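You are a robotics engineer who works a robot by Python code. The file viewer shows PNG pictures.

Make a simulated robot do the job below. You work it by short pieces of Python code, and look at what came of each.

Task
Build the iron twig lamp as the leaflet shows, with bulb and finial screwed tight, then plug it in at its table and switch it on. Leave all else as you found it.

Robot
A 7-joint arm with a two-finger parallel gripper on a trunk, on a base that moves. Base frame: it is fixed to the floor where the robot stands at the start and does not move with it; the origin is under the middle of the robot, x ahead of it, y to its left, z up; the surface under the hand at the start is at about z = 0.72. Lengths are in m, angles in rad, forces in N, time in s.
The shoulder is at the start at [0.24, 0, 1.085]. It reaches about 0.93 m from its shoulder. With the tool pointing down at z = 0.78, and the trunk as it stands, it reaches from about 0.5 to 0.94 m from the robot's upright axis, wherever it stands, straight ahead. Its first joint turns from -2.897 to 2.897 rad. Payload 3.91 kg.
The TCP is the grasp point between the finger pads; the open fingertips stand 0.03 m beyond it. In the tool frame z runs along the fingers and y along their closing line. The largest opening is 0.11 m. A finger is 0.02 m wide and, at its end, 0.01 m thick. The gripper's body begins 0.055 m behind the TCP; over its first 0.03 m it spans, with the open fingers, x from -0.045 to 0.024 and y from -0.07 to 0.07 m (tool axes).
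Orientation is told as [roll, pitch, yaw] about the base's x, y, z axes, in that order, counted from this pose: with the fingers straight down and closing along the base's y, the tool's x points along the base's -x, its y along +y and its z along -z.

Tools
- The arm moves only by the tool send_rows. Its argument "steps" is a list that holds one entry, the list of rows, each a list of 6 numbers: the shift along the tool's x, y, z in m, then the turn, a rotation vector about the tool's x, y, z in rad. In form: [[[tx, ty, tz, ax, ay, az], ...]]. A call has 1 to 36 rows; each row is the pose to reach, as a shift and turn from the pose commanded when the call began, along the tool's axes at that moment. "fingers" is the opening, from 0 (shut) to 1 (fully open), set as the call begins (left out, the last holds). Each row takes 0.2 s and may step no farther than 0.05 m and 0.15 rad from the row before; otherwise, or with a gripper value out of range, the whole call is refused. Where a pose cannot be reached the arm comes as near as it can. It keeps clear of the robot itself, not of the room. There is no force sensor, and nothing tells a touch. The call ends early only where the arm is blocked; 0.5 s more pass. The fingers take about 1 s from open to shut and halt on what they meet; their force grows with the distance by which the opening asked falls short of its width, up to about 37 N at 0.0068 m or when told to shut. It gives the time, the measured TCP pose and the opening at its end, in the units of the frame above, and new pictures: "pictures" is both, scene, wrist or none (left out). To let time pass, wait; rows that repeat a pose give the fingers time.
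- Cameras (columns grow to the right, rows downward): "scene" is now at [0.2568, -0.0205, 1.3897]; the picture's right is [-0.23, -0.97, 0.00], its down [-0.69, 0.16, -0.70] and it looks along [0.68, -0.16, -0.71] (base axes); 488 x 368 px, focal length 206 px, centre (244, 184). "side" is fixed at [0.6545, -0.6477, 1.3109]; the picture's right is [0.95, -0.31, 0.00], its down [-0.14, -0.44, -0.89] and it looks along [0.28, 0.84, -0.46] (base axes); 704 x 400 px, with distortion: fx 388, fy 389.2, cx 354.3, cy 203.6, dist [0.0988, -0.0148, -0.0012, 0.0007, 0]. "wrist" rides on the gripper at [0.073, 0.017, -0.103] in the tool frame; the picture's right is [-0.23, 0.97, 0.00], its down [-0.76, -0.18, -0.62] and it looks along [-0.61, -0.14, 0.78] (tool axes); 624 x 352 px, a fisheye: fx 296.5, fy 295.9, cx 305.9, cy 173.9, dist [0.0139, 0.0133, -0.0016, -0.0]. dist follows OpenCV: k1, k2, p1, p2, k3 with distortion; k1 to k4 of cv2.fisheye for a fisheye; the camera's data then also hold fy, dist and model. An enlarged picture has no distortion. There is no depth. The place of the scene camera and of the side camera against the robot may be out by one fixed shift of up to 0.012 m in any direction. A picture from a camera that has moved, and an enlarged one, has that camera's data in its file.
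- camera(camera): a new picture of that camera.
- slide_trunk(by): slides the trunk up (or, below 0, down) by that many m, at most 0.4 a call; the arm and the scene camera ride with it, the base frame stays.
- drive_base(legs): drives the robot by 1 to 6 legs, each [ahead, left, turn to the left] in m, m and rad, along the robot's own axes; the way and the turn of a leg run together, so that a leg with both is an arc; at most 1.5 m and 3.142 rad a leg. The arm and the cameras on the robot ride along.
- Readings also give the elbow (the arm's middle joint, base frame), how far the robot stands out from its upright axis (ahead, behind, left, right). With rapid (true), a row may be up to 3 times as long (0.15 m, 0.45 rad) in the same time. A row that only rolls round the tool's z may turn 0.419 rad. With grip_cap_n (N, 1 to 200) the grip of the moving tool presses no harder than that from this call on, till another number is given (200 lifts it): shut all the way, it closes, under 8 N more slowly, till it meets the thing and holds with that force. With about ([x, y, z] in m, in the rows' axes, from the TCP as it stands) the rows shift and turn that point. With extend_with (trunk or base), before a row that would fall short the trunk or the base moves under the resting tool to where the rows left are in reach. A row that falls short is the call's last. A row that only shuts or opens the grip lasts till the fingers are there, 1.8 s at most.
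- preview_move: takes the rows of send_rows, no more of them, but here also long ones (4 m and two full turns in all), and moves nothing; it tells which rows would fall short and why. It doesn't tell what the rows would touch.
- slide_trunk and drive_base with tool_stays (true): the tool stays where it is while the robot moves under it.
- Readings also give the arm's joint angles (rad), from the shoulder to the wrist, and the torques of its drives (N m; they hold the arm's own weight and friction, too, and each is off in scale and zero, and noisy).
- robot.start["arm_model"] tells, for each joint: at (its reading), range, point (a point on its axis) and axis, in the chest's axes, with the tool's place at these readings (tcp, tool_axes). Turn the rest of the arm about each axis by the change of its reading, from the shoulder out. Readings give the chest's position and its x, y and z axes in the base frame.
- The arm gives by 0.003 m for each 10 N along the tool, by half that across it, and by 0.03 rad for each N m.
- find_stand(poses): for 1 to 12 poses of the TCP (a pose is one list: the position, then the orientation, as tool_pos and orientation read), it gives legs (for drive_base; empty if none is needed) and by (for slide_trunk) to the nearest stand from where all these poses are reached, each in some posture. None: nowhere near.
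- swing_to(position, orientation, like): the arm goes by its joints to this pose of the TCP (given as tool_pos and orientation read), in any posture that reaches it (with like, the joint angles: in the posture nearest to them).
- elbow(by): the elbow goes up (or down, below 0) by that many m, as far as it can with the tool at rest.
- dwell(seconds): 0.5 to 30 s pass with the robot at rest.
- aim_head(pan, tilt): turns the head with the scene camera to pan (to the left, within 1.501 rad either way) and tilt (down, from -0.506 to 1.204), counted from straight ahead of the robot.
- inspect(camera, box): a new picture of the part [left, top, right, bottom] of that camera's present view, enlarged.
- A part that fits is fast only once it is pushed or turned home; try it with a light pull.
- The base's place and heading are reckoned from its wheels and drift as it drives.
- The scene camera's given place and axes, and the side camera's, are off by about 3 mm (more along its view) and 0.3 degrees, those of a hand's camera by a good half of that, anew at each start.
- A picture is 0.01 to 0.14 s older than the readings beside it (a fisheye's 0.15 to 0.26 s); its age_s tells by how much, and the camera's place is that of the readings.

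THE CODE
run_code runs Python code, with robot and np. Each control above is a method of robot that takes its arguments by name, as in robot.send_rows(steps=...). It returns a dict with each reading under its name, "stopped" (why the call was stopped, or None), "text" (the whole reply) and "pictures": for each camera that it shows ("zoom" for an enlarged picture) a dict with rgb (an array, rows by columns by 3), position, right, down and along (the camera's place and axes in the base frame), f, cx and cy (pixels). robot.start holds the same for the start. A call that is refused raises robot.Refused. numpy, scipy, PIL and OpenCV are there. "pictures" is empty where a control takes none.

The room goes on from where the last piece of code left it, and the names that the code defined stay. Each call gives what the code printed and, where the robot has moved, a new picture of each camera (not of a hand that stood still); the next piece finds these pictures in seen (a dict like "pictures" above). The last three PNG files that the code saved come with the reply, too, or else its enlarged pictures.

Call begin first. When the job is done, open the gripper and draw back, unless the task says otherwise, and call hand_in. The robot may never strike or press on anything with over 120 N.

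Request:
begin()

```text
The code runs in /workdir/runs/start0.
time: 0.0
tool_pos: [0.5497, 0.0446, 1.1417]
orientation: [0.0, 0.002, -0.001]
finger_gap: 0.1101
joint angles: [-1.382, 1.972, 0.976, 2.138, 0.899, 1.798, 2.182]
joint torques: [-0.21, 11.01, -6.93, -4.77, -0.05, 0.02, 0.03]
elbow: [0.3312, 0.3115, 1.2448]
trunk travel left (down, up): [-0.6, 0.082]
robot x, y, heading: [-0.0023, -0.0005, -0.003]
stands out: [0.601, 0.34, 0.386, 0.34]
chest position: [0.1396, 0.0, 1.0843]
chest axes: [[1.0, 0.0, 0.0], [0.0, 1.0, 0.0], [0.0, 0.0, 1.0]]
head pan, tilt: [-0.23, 0.796]
at 0 s; pictures: scene, wrist, side
```

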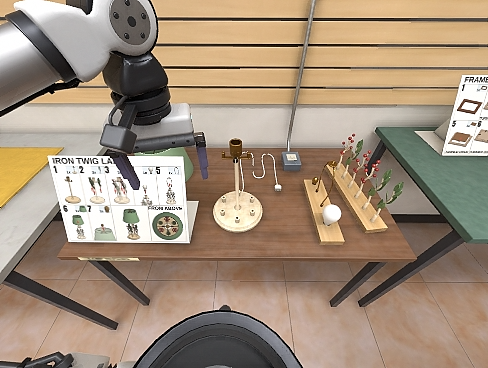

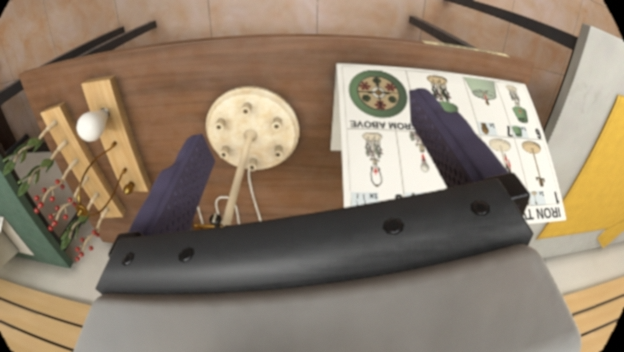

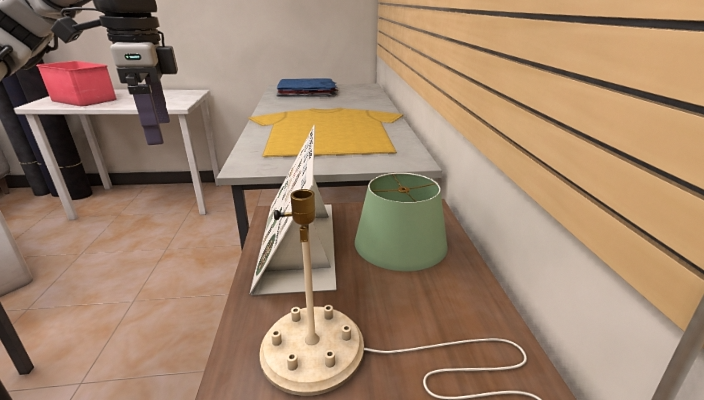

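```python
from PIL import Image
import cv2, json
def save(p,name,scale=1):
    im=Image.fromarray(p['rgb'] if isinstance(p,dict) else p)
    if scale!=1: im=im.resize((int(im.width*scale),int(im.height*scale)),Image.LANCZOS)
    im.save(name)
r=robot.inspect(camera='scene',box=[45,150,200,250]); save(r['pictures']['zoom'],'a.png')
print(r['pictures']['zoom']['rgb'].shape, {k:v for k,v in r['pictures']['zoom'].items() if k!='rgb'})
r=robot.inspect(camera='scene',box=[290,120,420,250]); save(r['pictures']['zoom'],'b.png')
r=robot.inspect(camera='scene',box=[200,125,310,240]); save(r['pictures']['zoom'],'c.png')
print(robot.start['arm_model'])
print(robot.start.keys())
```

```text
(368, 488, 3) {'position': array([ 0.2568, -0.0205,  1.3897]), 'right': array([-0.2292, -0.9734,  0.    ]), 'down': array([-0.6949,  0.1636, -0.7002]), 'along': array([ 0.6816, -0.1605, -0.7139]), 'f': 648.2, 'cx': 626.5, 'cy': 133.6, 'age_s': 0.053}
{'at': [-1.38195, 1.97257, 0.97529, 2.13785, 0.89832, 1.79786, 2.18096], 'range': [[-2.86234, 2.86234], [-1.15192, 2.16421], [-2.56563, 2.56563], [0.03491, 2.56563], [-2.86234, 2.86234], [-2.00713, 2.00713], [-3.00197, 3.00197]], 'point': [[0.1, 0.0, 0.1], [0.1, 0.0, 0.0], [0.1187, 0.0976, 0.0422], [0.1894, 0.3123, 0.159], [0.2735, 0.2402, 0.2064], [0.4102, 0.0448, 0.2616], [0.4102, 0.0448, 0.1916]], 'axis': [[0.0, 0.0, -1.0], [0.9822, -0.1878, 0.0], [0.1728, 0.904, 0.3911], [0.6118, 0.2127, -0.7619], [0.5583, -0.7985, 0.2254], [0.8195, 0.5731, 0.0004], [0.0005, -0.0001, -1.0]], 'slides': [False, False, False, False, False, False, False], 'tcp': [0.4103, 0.0448, 0.0566], 'tool_axes': [[-1.0, -0.0002, -0.0005], [-0.0002, 1.0, -0.0001], [0.0005, -0.0001, -1.0]]}
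dict_keys(['stopped', 'text', 'time', 'tool_pos', 'orientation', 'finger_gap', 'joint angles', 'joint torques', 'elbow', 'trunk travel left (down, up)', 'robot x, y, heading', 'stands out', 'chest position', 'chest axes', 'head pan, tilt', 'pictures', 'arm_model'])
at 0 s; pictures: a.png, b.png, c.png
```

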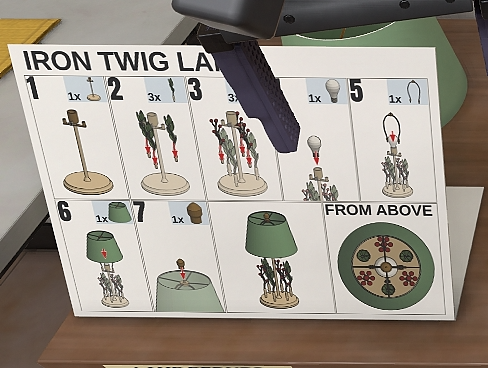

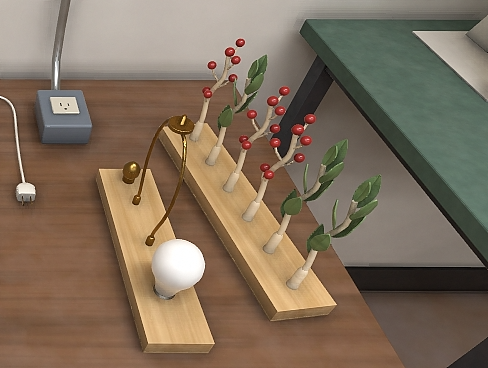

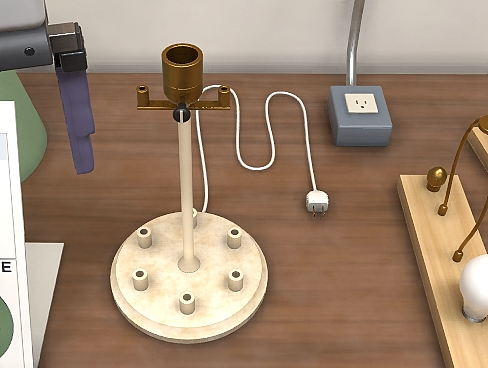

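```python
def zoom(cam,box,name,scale=1.6):
    r=robot.inspect(camera=cam,box=box); p=r['pictures']['zoom']; save(p,name,scale); return p
zoom('scene',[145,205,195,247],'a.png',2)
zoom('scene',[52,160,128,205],'b.png',2)
zoom('scene',[60,198,155,248],'c.png',2)
```

```text
at 0 s; pictures: a.png, b.png, c.png
```

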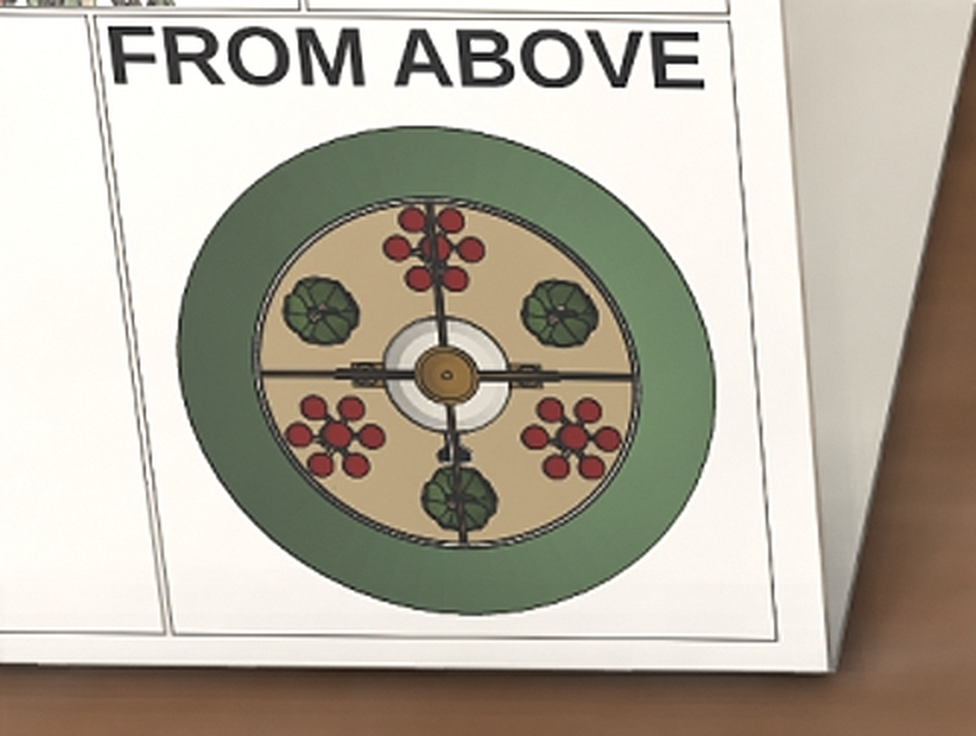

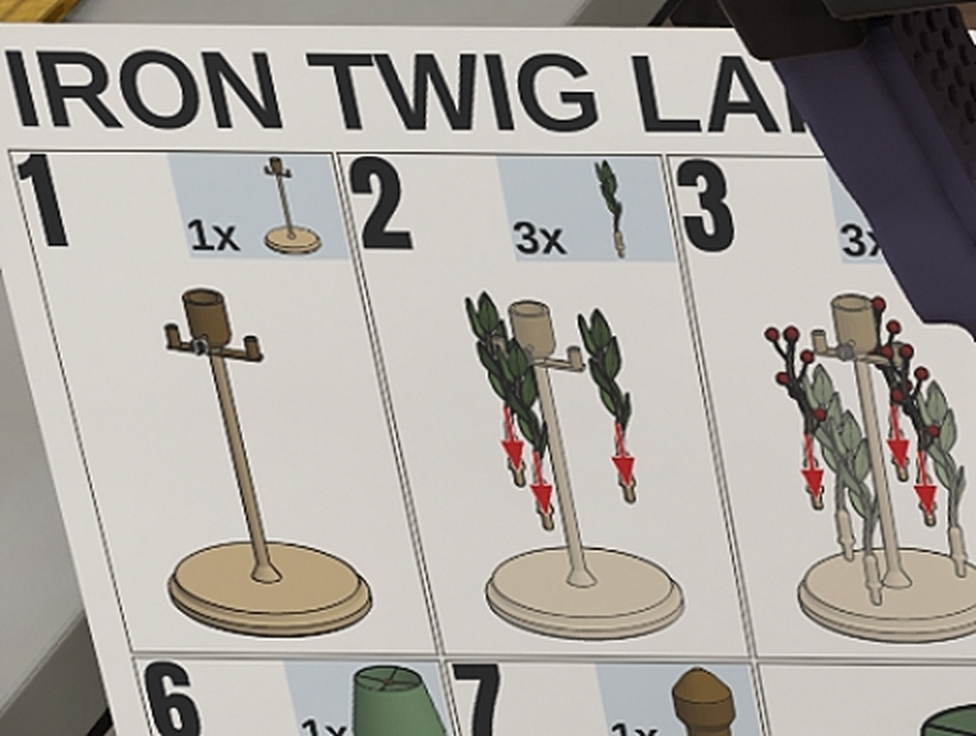

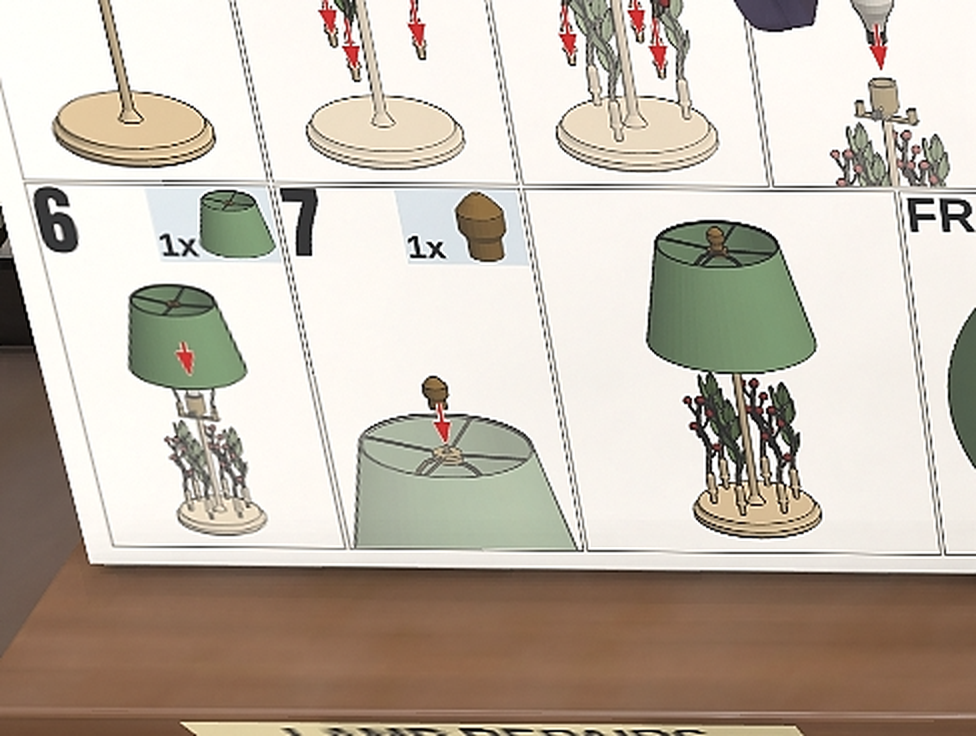

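```python
zoom('scene',[70,240,150,275],'a.png',1.5)
zoom('side',[250,170,360,260],'b.png',1.4)
zoom('side',[340,160,460,275],'c.png',1.4)
```

```text
at 0 s; pictures: a.png, b.png, c.png
```

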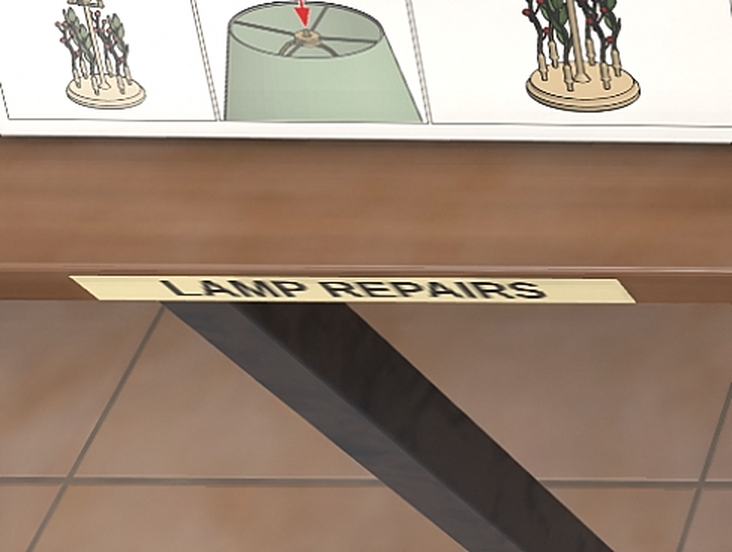

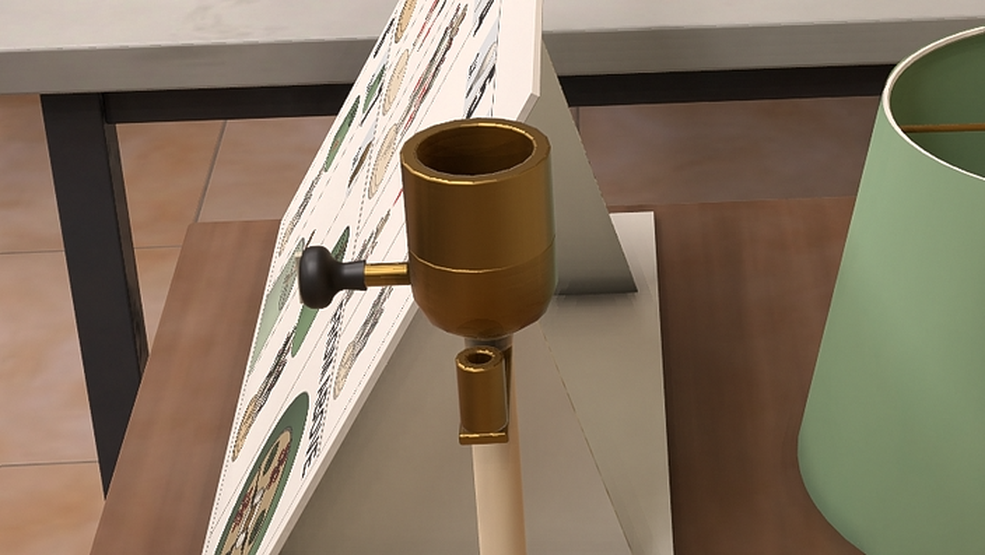

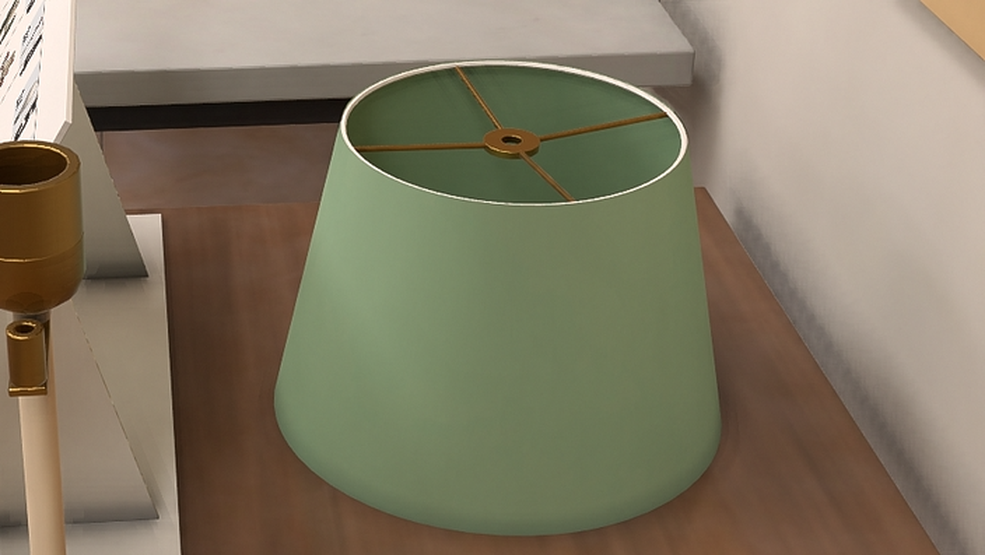

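```python
from scipy.spatial.transform import Rotation as Rot
from scipy.optimize import least_squares
R0=np.diag([-1.,1.,-1.])
def ori2R(o): return Rot.from_euler('xyz',o).as_matrix()@R0
def R2ori(R): return Rot.from_matrix(R@R0.T).as_euler('xyz')
def camR(p): return np.stack([p['right'],p['down'],p['along']],1)
def ray(p,u,v):
    f=p['f']; fy=p.get('fy',f)
    if 'dist' in p and p['dist'] is not None and np.any(p['dist']):
        K=np.array([[f,0,p['cx']],[0,fy,p['cy']],[0,0,1.]])
        pt=np.array([[[u,v]]],float)
        if 'fish' in str(p.get('model','')): x,y=cv2.fisheye.undistortPoints(pt,K,np.array(p['dist'],float))[0,0]
        else: x,y=cv2.undistortPoints(pt,K,np.array(p['dist'],float))[0,0]
    else: x,y=(u-p['cx'])/f,(v-p['cy'])/fy
    d=camR(p)@np.array([x,y,1.]); return np.array(p['position'],float),d/np.linalg.norm(d)
def proj(p,X):
    X=np.atleast_2d(np.array(X,float)); Xc=(X-p['position'])@camR(p)
    f=p['f']; fy=p.get('fy',f)
    K=np.array([[f,0,p['cx']],[0,fy,p['cy']],[0,0,1.]])
    if 'dist' in p and p['dist'] is not None and np.any(p['dist']):
        if 'fish' in str(p.get('model','')): uv=cv2.fisheye.projectPoints(Xc.reshape(-1,1,3),np.zeros(3),np.zeros(3),K,np.array(p['dist'],float))[0][:,0]
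        else: uv=cv2.projectPoints(Xc.reshape(-1,1,3),np.zeros(3),np.zeros(3),K,np.array(p['dist'],float))[0][:,0]
    else: uv=np.stack([Xc[:,0]/Xc[:,2]*f+p['cx'],Xc[:,1]/Xc[:,2]*fy+p['cy']],1)
    return uv
def onz(p,u,v,z):
    o,d=ray(p,u,v); return o+d*(z-o[2])/d[2]
def tri(obs):
    A=np.zeros((3,3));b=np.zeros(3);rs=[]
    for p,u,v in obs:
        o,d=ray(p,u,v);M=np.eye(3)-np.outer(d,d);A+=M;b+=M@o;rs.append((o,M))
    X=np.linalg.solve(A,b); return X,[round(float(np.linalg.norm(M@(X-o))),4) for o,M in rs]
np.set_printoptions(precision=4,suppress=True,linewidth=160)
S=robot.start['pictures']
for k in S: print(k,{a:b for a,b in S[k].items() if a!='rgb'})
sc,sd,wr=S['scene'],S['side'],S['wrist']
print('socket top',tri([(sc,236,142),(sd,302.5,193.5)]))
print('stem foot',tri([(sc,237.5,208),(sd,312.5,340)]))
print('front cup',tri([(sc,237,218.2),(sd,276,334)]))
pz1=zoom('scene',[208,190,268,236],'a.png',2)
pz2=zoom('side',[250,295,375,400],'b.png',1.5)
pz3=zoom('scene',[215,130,257,165],'c.png',2)
```

```text
scene {'position': array([ 0.2568, -0.0205,  1.3897]), 'right': array([-0.2292, -0.9734,  0.    ]), 'down': array([-0.6949,  0.1636, -0.7002]), 'along': array([ 0.6816, -0.1605, -0.7139]), 'f': 205.9, 'cx': 244.0, 'cy': 184.0, 'age_s': 0.053}
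wrist {'position': array([0.4786, 0.0623, 1.245 ]), 'right': array([0.2285, 0.9735, 0.0012]), 'down': array([ 0.7613, -0.1795,  0.623 ]), 'along': array([ 0.6067, -0.1415, -0.7822]), 'f': 296.5, 'cx': 305.9, 'cy': 173.9, 'fy': 295.9, 'dist': array([ 0.0139,  0.0133, -0.0016, -0.    ]), 'model': 'fisheye', 'age_s': 0.21}
side {'position': array([ 0.6545, -0.6477,  1.3109]), 'right': array([ 0.9492, -0.3145,  0.    ]), 'down': array([-0.1442, -0.4353, -0.8887]), 'along': array([ 0.2795,  0.8436, -0.4585]), 'f': 388.0, 'cx': 354.3, 'cy': 203.6, 'fy': 389.2, 'dist': array([ 0.0988, -0.0148, -0.0012,  0.0007,  0.    ]), 'model': 'radial', 'age_s': 0.031}
socket top (array([ 0.7483, -0.1129,  1.0517]), [0.0006, 0.0006])
stem foot (array([ 0.7497, -0.1104,  0.7442]), [0.0003, 0.0003])
front cup (array([ 0.6861, -0.096 ,  0.7672]), [0.001, 0.001])
at 0 s; pictures: a.png, b.png, c.png
```

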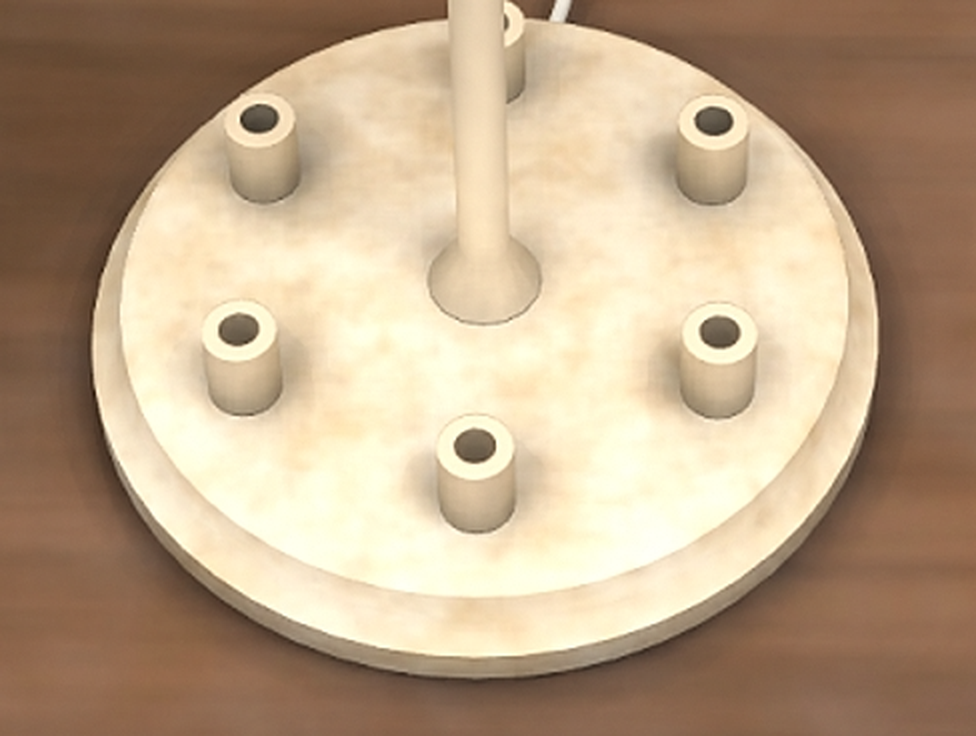

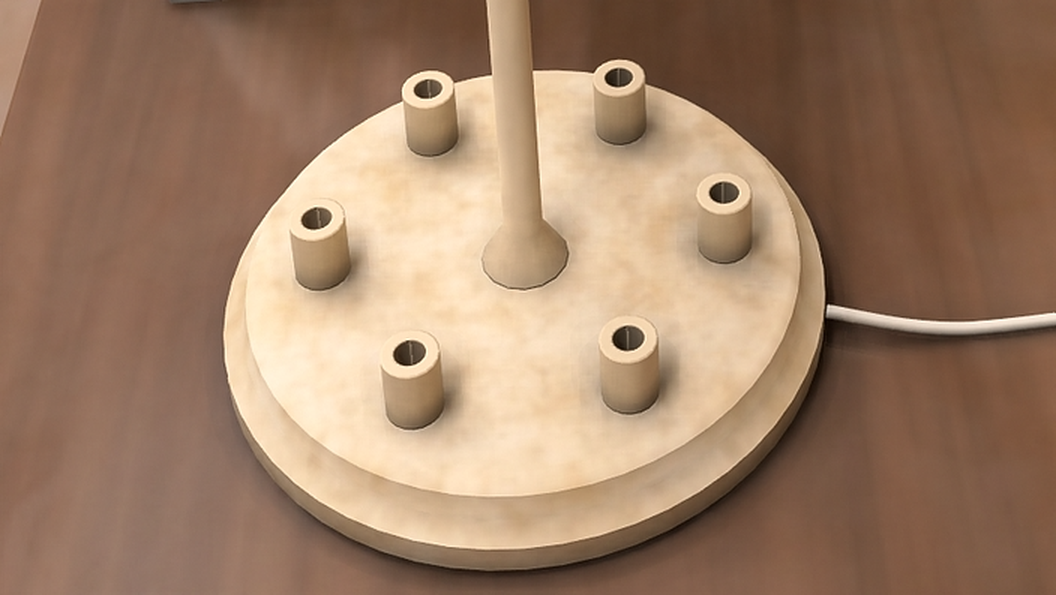

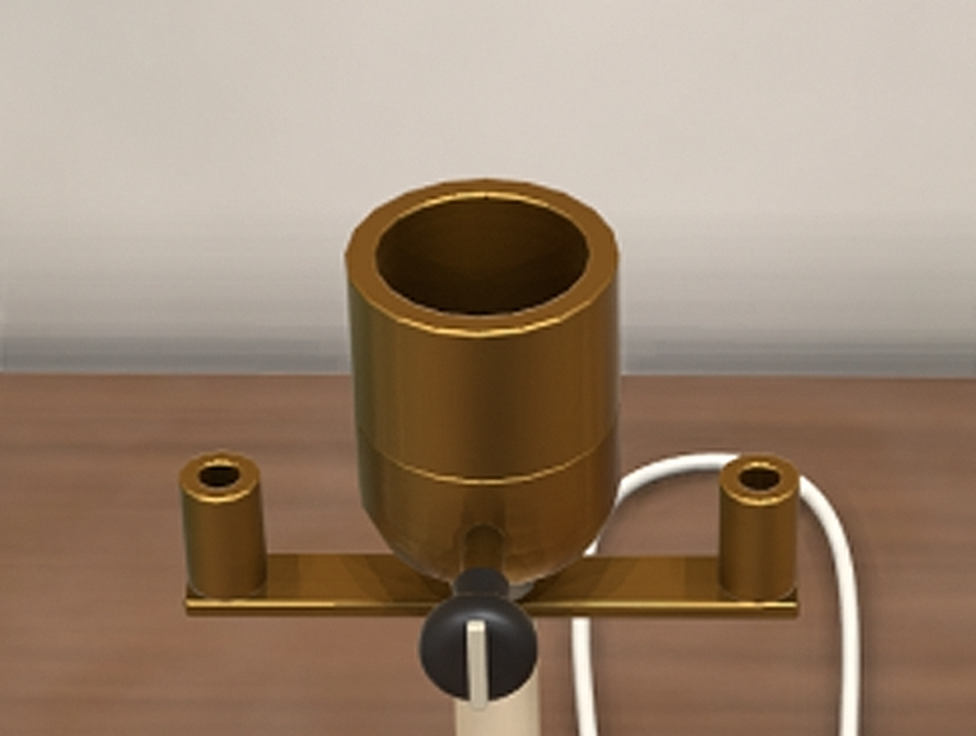

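```python
cs={'F':((475,445),(316.5,218)),'FR':((720,332),(409.5,353)),'BR':((713.5,121),(628.5,338)),'BL':((259,118),(619,77)),'FL':((238.5,329),(428,88.5))}
cups={}
for k,(a,b) in cs.items():
    X,e=tri([(pz1,a[0]/2,a[1]/2),(pz2,b[0]/1.5,b[1]/1.5)]); cups[k]=X; print(k,X,e)
print('B',onz(pz2,724/1.5,192/1.5,np.mean([c[2] for c in cups.values()])))
print('cup dia', np.linalg.norm(onz(pz1,437/2,445/2,.765)-onz(pz1,514/2,445/2,.765)), 'hole',np.linalg.norm(onz(pz1,454/2,445/2,.765)-onz(pz1,497/2,445/2,.765)))
pz4=zoom('scene',[325,125,410,235],'a.png',2.2)
pz5=zoom('scene',[300,155,350,245],'b.png',2.2)
pz6=zoom('scene',[262,145,310,197],'c.png',2.2)
```

```text
F [ 0.686  -0.0966  0.77  ] [0.0007, 0.0007]
FR [ 0.7043 -0.1588  0.7699] [0.0005, 0.0005]
BR [ 0.7673 -0.1739  0.77  ] [0.0005, 0.0005]
BL [ 0.7936 -0.0647  0.7702] [0.0007, 0.0007]
FL [ 0.7306 -0.0495  0.77  ] [0.0007, 0.0007]
B [ 0.8113 -0.1272  0.77  ]
cup dia 0.01761754997426503 hole 0.009838372063550538
at 0 s; pictures: a.png, b.png, c.png
```

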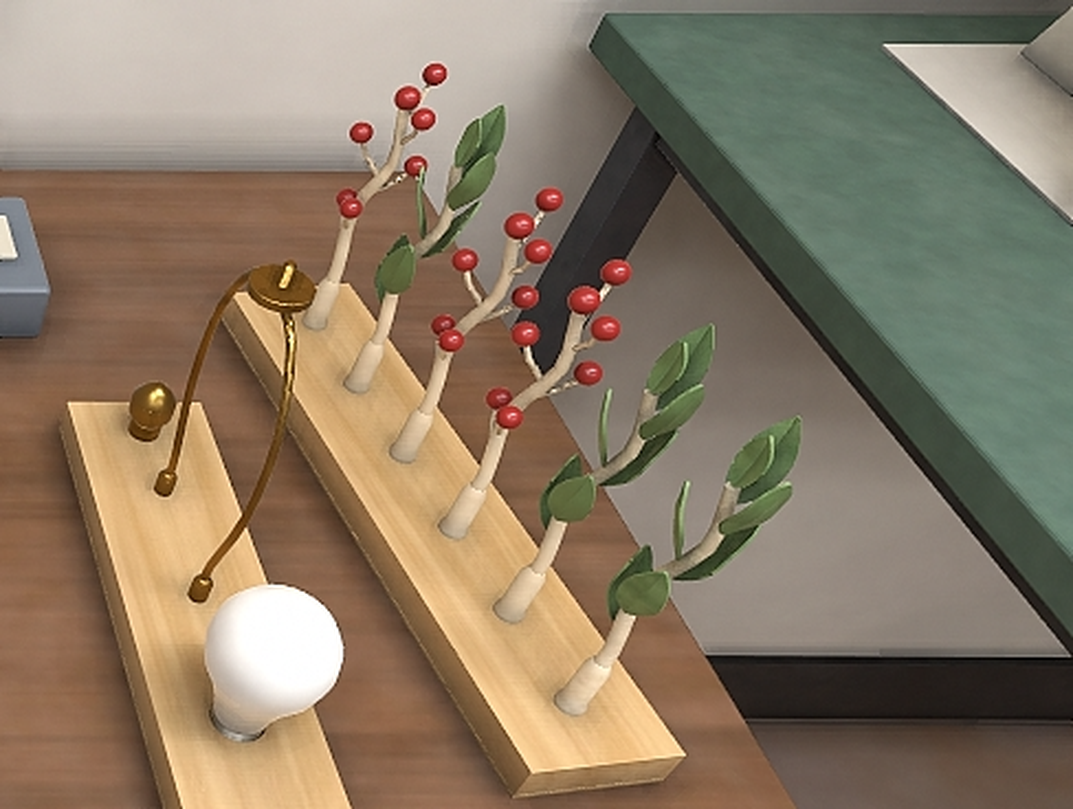

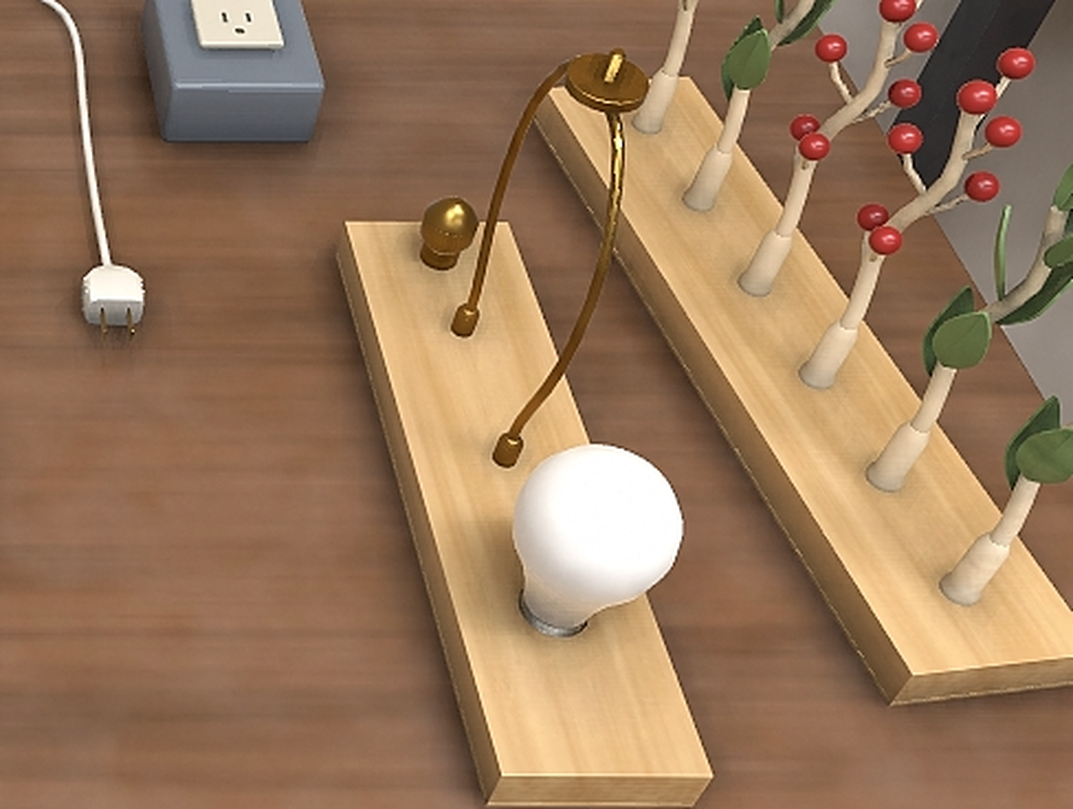

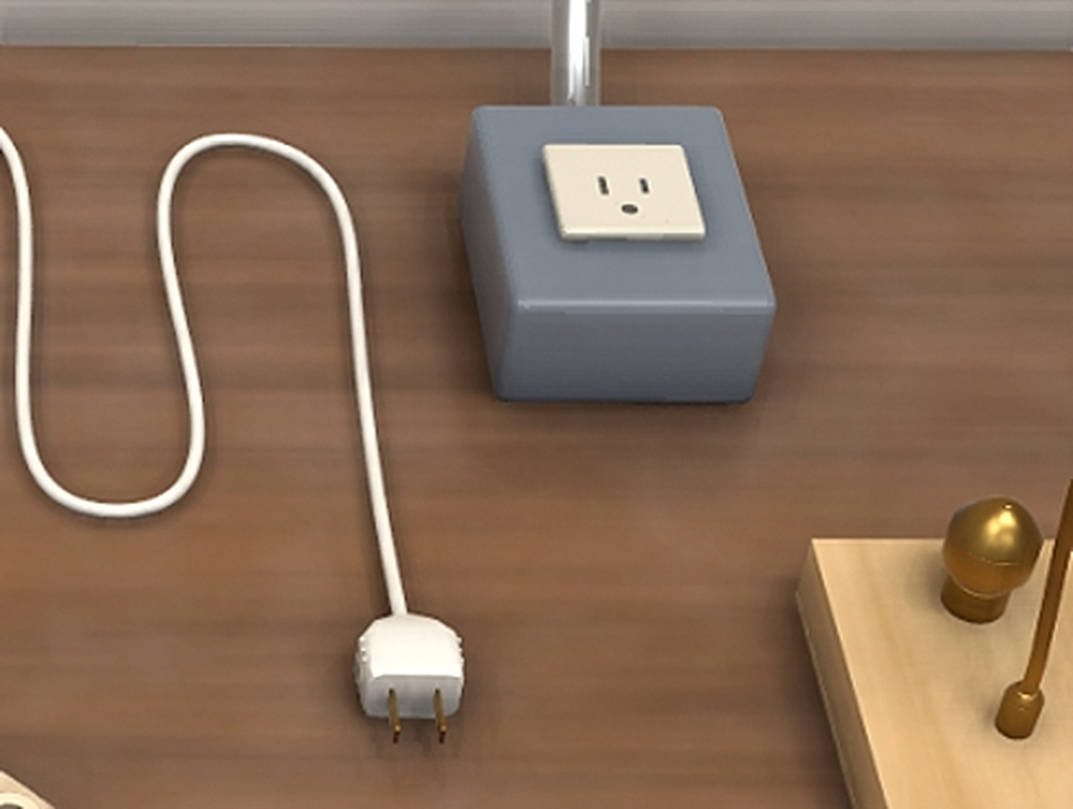

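```python
cups['B']=np.array([0.8113,-0.1272,0.77])
L=np.mean(list(cups.values()),0); 
ang={'B':0,'BL':60,'FL':120,'F':180,'FR':240,'BR':300}
TH=np.mean([ (np.arctan2(*(cups[k]-L)[[1,0]])-np.radians(a)+np.pi)%(2*np.pi)-np.pi for k,a in ang.items()])
print(L,TH,[np.linalg.norm(c-L) for c in cups.values()])
RT=Rot.from_euler('z',TH).as_matrix(); L0=np.array([L[0],L[1],0])
def toT(X): return (np.array(X)-L0)@RT
def frT(x): return RT@np.array(x,float)+L0
for n,(u,v) in {'front left':(58,256),'front right':(417,259),'back right':(358,148)}.items(): print(n,toT(onz(sc,u,v,.72)))
print('robot',toT([0,0,0]),'side cam',toT(sd['position']))
tw=[(571,703),(508,612),(453,528),(403,453),(356,384),(315,322)]
for u,v in tw: print('twig',toT(onz(pz4,u/2.2,v/2.2,.745)))
for n,(u,v) in {'fin':(440,260),'h1':(463,330),'h2':(505,460),'bulb':(553,615)}.items(): print(n,toT(onz(pz5,u/2.2,v/2.2,.745)))
print('plug',toT(onz(pz6,412/2.2,660/2.2,.735)),'outlet',toT(onz(pz6,624/2.2,186/2.2,.77)))
AM=robot.start['arm_model']
Q0=np.array(AM['at']);PT=np.array(AM['point']);AX=np.array(AM['axis']);AX/=np.linalg.norm(AX,axis=1)[:,None];RG=np.array(AM['range'])
def fk(q,chest=np.array([0.1396,0,1.0843]),Rc=np.eye(3)):
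    R=np.eye(3);t=np.zeros(3);pts=[]
    for i in range(7):
        pts.append(R@PT[i]+t)
        Ri=Rot.from_rotvec(AX[i]*(q[i]-Q0[i])).as_matrix()
        t=R@(PT[i]-Ri@PT[i])+t; R=R@Ri
    p=R@np.array(AM['tcp'])+t; Rt=R@np.array(AM['tool_axes']).T
    return Rc@p+chest,Rc@Rt,np.array(pts)@Rc.T+chest
zoom('side',[20,0,220,160],'a.png',1.5)
zoom('scene',[60,0,230,200],'b.png',2)
```

```text
[ 0.7488 -0.1118  0.77  ] -0.23740718884227707 [np.float64(0.06463642126113513), np.float64(0.0648216831468299), np.float64(0.0648186167833711), np.float64(0.06500161171342951), np.float64(0.06489809437512836), np.float64(0.06433218189771835)]
front left [-0.1888  0.6059  0.72  ]
front right [-0.1919 -0.6059  0.72  ]
back right [ 0.4383 -0.6481  0.72  ]
robot [-0.7541 -0.0675  0.    ] side cam [ 0.0343 -0.5431  1.3109]
twig [-0.0555 -0.5032  0.745 ]
twig [ 0.0025 -0.4945  0.745 ]
twig [ 0.0617 -0.4873  0.745 ]
twig [ 0.12   -0.4797  0.745 ]
twig [ 0.1788 -0.4715  0.745 ]
twig [ 0.2364 -0.4642  0.745 ]
fin [ 0.1352 -0.3314  0.745 ]
h1 [ 0.089  -0.3314  0.745 ]
h2 [ 0.0115 -0.3313  0.745 ]
bulb [-0.0691 -0.3302  0.745 ]
plug [ 0.1225 -0.1721  0.735 ] outlet [ 0.293  -0.2525  0.77  ]
at 0 s; pictures: a.png, b.png
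```

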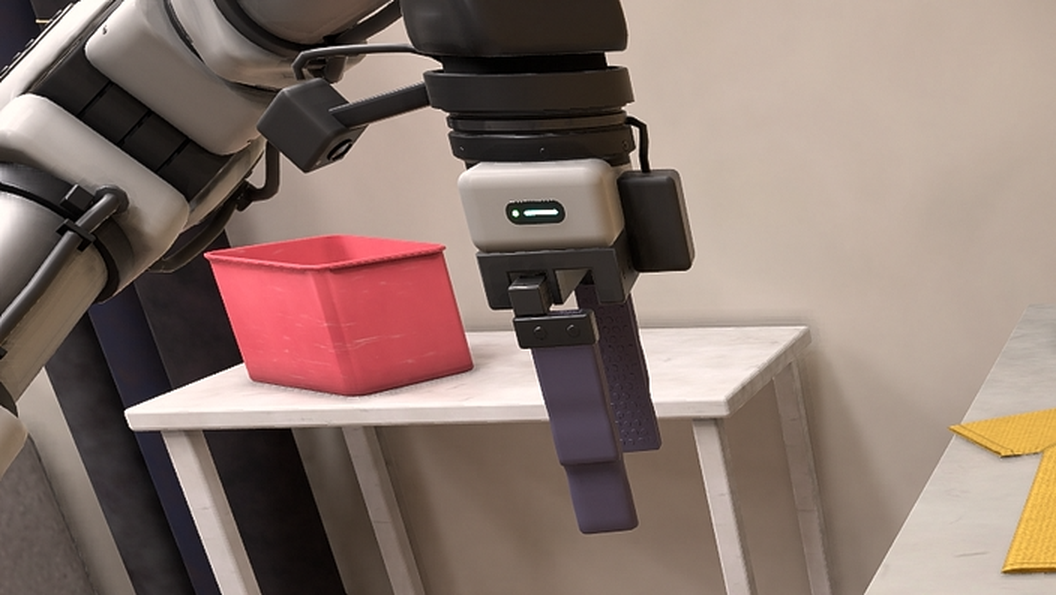

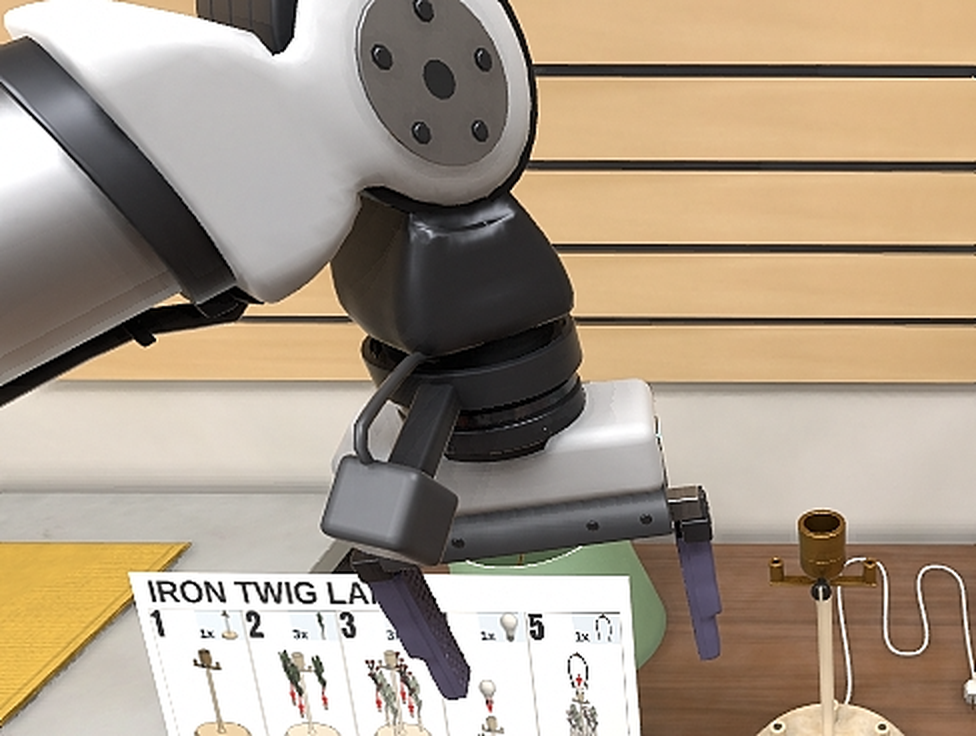

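```python
ST={'r':robot.start}
def upd(r):
    ST['r']=r
    if r.get('stopped'): print('STOPPED:',r['stopped'])
    return r
def pose():
    r=ST['r']; return np.array(r['tool_pos'],float),ori2R(r['orientation'])
def status():
    r=ST['r']; p,R=pose()
    print('t',r['time'],'T',toT(p),'z_tool(T)',RT.T@R[:,2],'x_tool(T)',RT.T@R[:,0],'gap',r['finger_gap'],'\n q',r['joint angles'],'tau',r['joint torques'],'elbowT',toT(r['elbow']),'chest z',r['chest position'][2])
def rows_to(p0,R0_,p1,R1,step=0.03,astep=0.1,minn=1):
    d=R0_.T@(p1-p0); rv=Rot.from_matrix(R0_.T@R1).as_rotvec()
    n=max(minn,int(np.ceil(np.linalg.norm(d)/step)),int(np.ceil(np.linalg.norm(rv)/astep)))
    return d,rv,n
def goto(p1,R1=None,step=0.03,astep=0.1,fingers=None,**kw):
    p1=np.array(p1,float)
    while True:
        p0,Rc=pose()
        if R1 is None: R1=Rc
        d,rv,n=rows_to(p0,Rc,p1,R1,step,astep)
        m=min(n,36)
        rows=[list(map(float,np.r_[d*(i+1)/n,rv*(i+1)/n])) for i in range(m)]
        a=dict(steps=[rows],**kw)
        if fingers is not None: a['fingers']=float(fingers)
        r=upd(robot.send_rows(**a))
        if r.get('stopped') or m==n: break
        if np.linalg.norm(pose()[0]-p0)<1e-3 and np.linalg.norm(pose()[1]-Rc)<0.01: break
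    p,R=pose(); e=np.linalg.norm(p-p1); ea=np.linalg.norm(Rot.from_matrix(R.T@R1).as_rotvec())
    if e>0.004 or ea>0.03: print('goto off by',e,ea,r['text'][:400])
    return r
def rel(dw=(0,0,0),rw=(0,0,0),step=0.01,astep=0.08,fingers=None,hold=0,**kw):
    # shift / turn given in base axes, from the commanded pose
    p0,Rc=pose(); d=Rc.T@np.array(dw,float); rv=Rc.T@np.array(rw,float)
    n=max(1,int(np.ceil(np.linalg.norm(d)/step-1e-9)),int(np.ceil(np.linalg.norm(rv)/astep-1e-9)))
    rows=[list(map(float,np.r_[d*(i+1)/n,rv*(i+1)/n])) for i in range(n)]
    rows+= [rows[-1]]*hold
    a=dict(steps=[rows],**kw)
    if fingers is not None: a['fingers']=float(fingers)
    return upd(robot.send_rows(**a))
def grip(gap,n=6,**kw):
    return upd(robot.send_rows(steps=[[[0.]*6]*n],fingers=float(np.clip(gap/0.11,0,1)),**kw))
def toolR(az,tilt,roll=0.):
    # az: heading of the fingers in the table frame (deg); tilt: from straight down (deg); roll 0: camera on the under/back side
    R=Rot.from_euler('z',TH+np.radians(az)).as_matrix()@Rot.from_euler('y',-np.radians(tilt)).as_matrix()@R0@Rot.from_euler('z',np.radians(roll)).as_matrix()
    return R
def pic(cam): return robot.camera(camera=cam)['pictures'][cam]
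def zat(cam,X,half,name=None,scale=2,p=None):
    p=p or pic(cam); u,v=proj(p,X)[0]; H,W=p['rgb'].shape[:2]
    hw=half; hh=half*H/W
    u=np.clip(u,hw,W-hw); v=np.clip(v,hh,H-hh)
    z=robot.inspect(camera=cam,box=[float(u-hw),float(v-hh),float(u+hw),float(v+hh)])['pictures']['zoom']
    if name: save(z,name,scale)
    return z
goto(frT([-0.2,0.0,1.17]),toolR(0,0)); status()
goto(frT([-0.12,-0.36,1.10]),toolR(-20,20)); status()
pw1=pic('wrist'); save(pw1,'a.png',1.7)
```

```text
t 1.3 T [-0.1991  0.0001  1.1688] z_tool(T) [-0.     0.003 -1.   ] x_tool(T) [-1.     -0.0034  0.    ] gap 0.1101 
 q [-1.047, 2.054, 0.972, 2.056, 0.85, 1.799, 2.129] tau [-0.36, 9.81, -6.46, -5.06, 0.01, 0.04, -0.02] elbowT [-0.4016  0.2777  1.2689] chest z 1.0839
t 4.4 T [-0.1194 -0.3617  1.1023] z_tool(T) [ 0.3196 -0.119  -0.9401] x_tool(T) [-0.8829  0.3229 -0.341 ] gap 0.1101 
 q [0.054, 1.913, 1.3, 1.768, 1.515, 1.655, 1.871] tau [-0.2, 14.85, -8.59, -2.42, 0.39, -0.14, -0.01] elbowT [-0.1821  0.0173  1.2174] chest z 1.0869
at 4 s; pictures: scene, wrist, side, a.png
```

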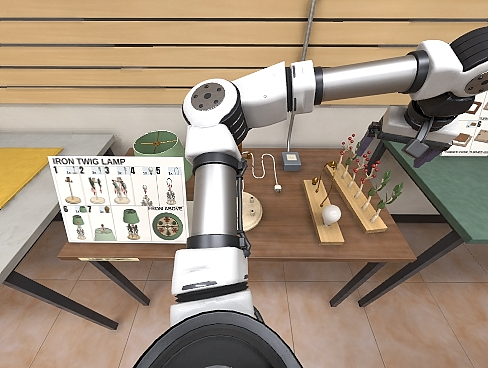

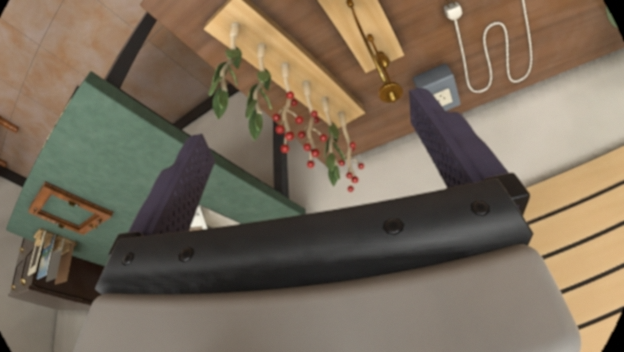

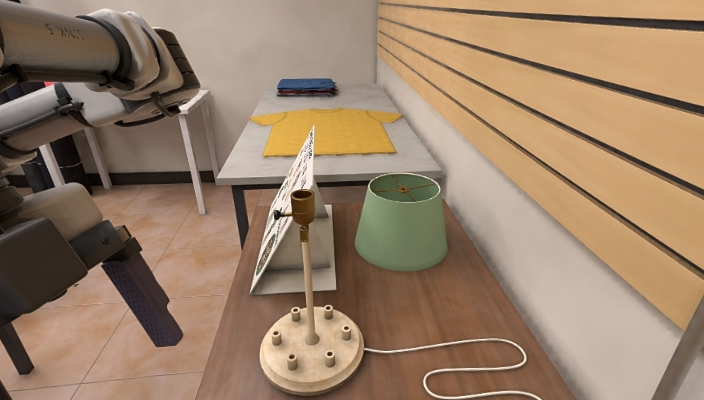

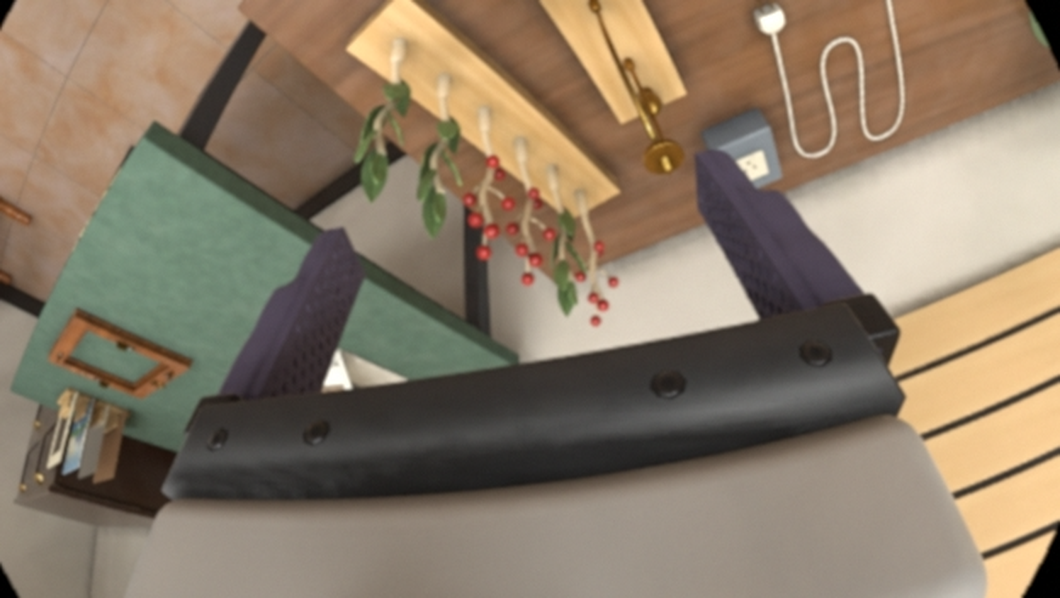

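```python
zoom('scene',[105,160,190,212],'a.png',2)
pw1z=zoom('wrist',[190,10,420,200],'b.png',2)
pz4b=zoom('scene',[355,165,410,230],'c.png',2)
```

```text
at 4 s; pictures: a.png, b.png, c.png
```

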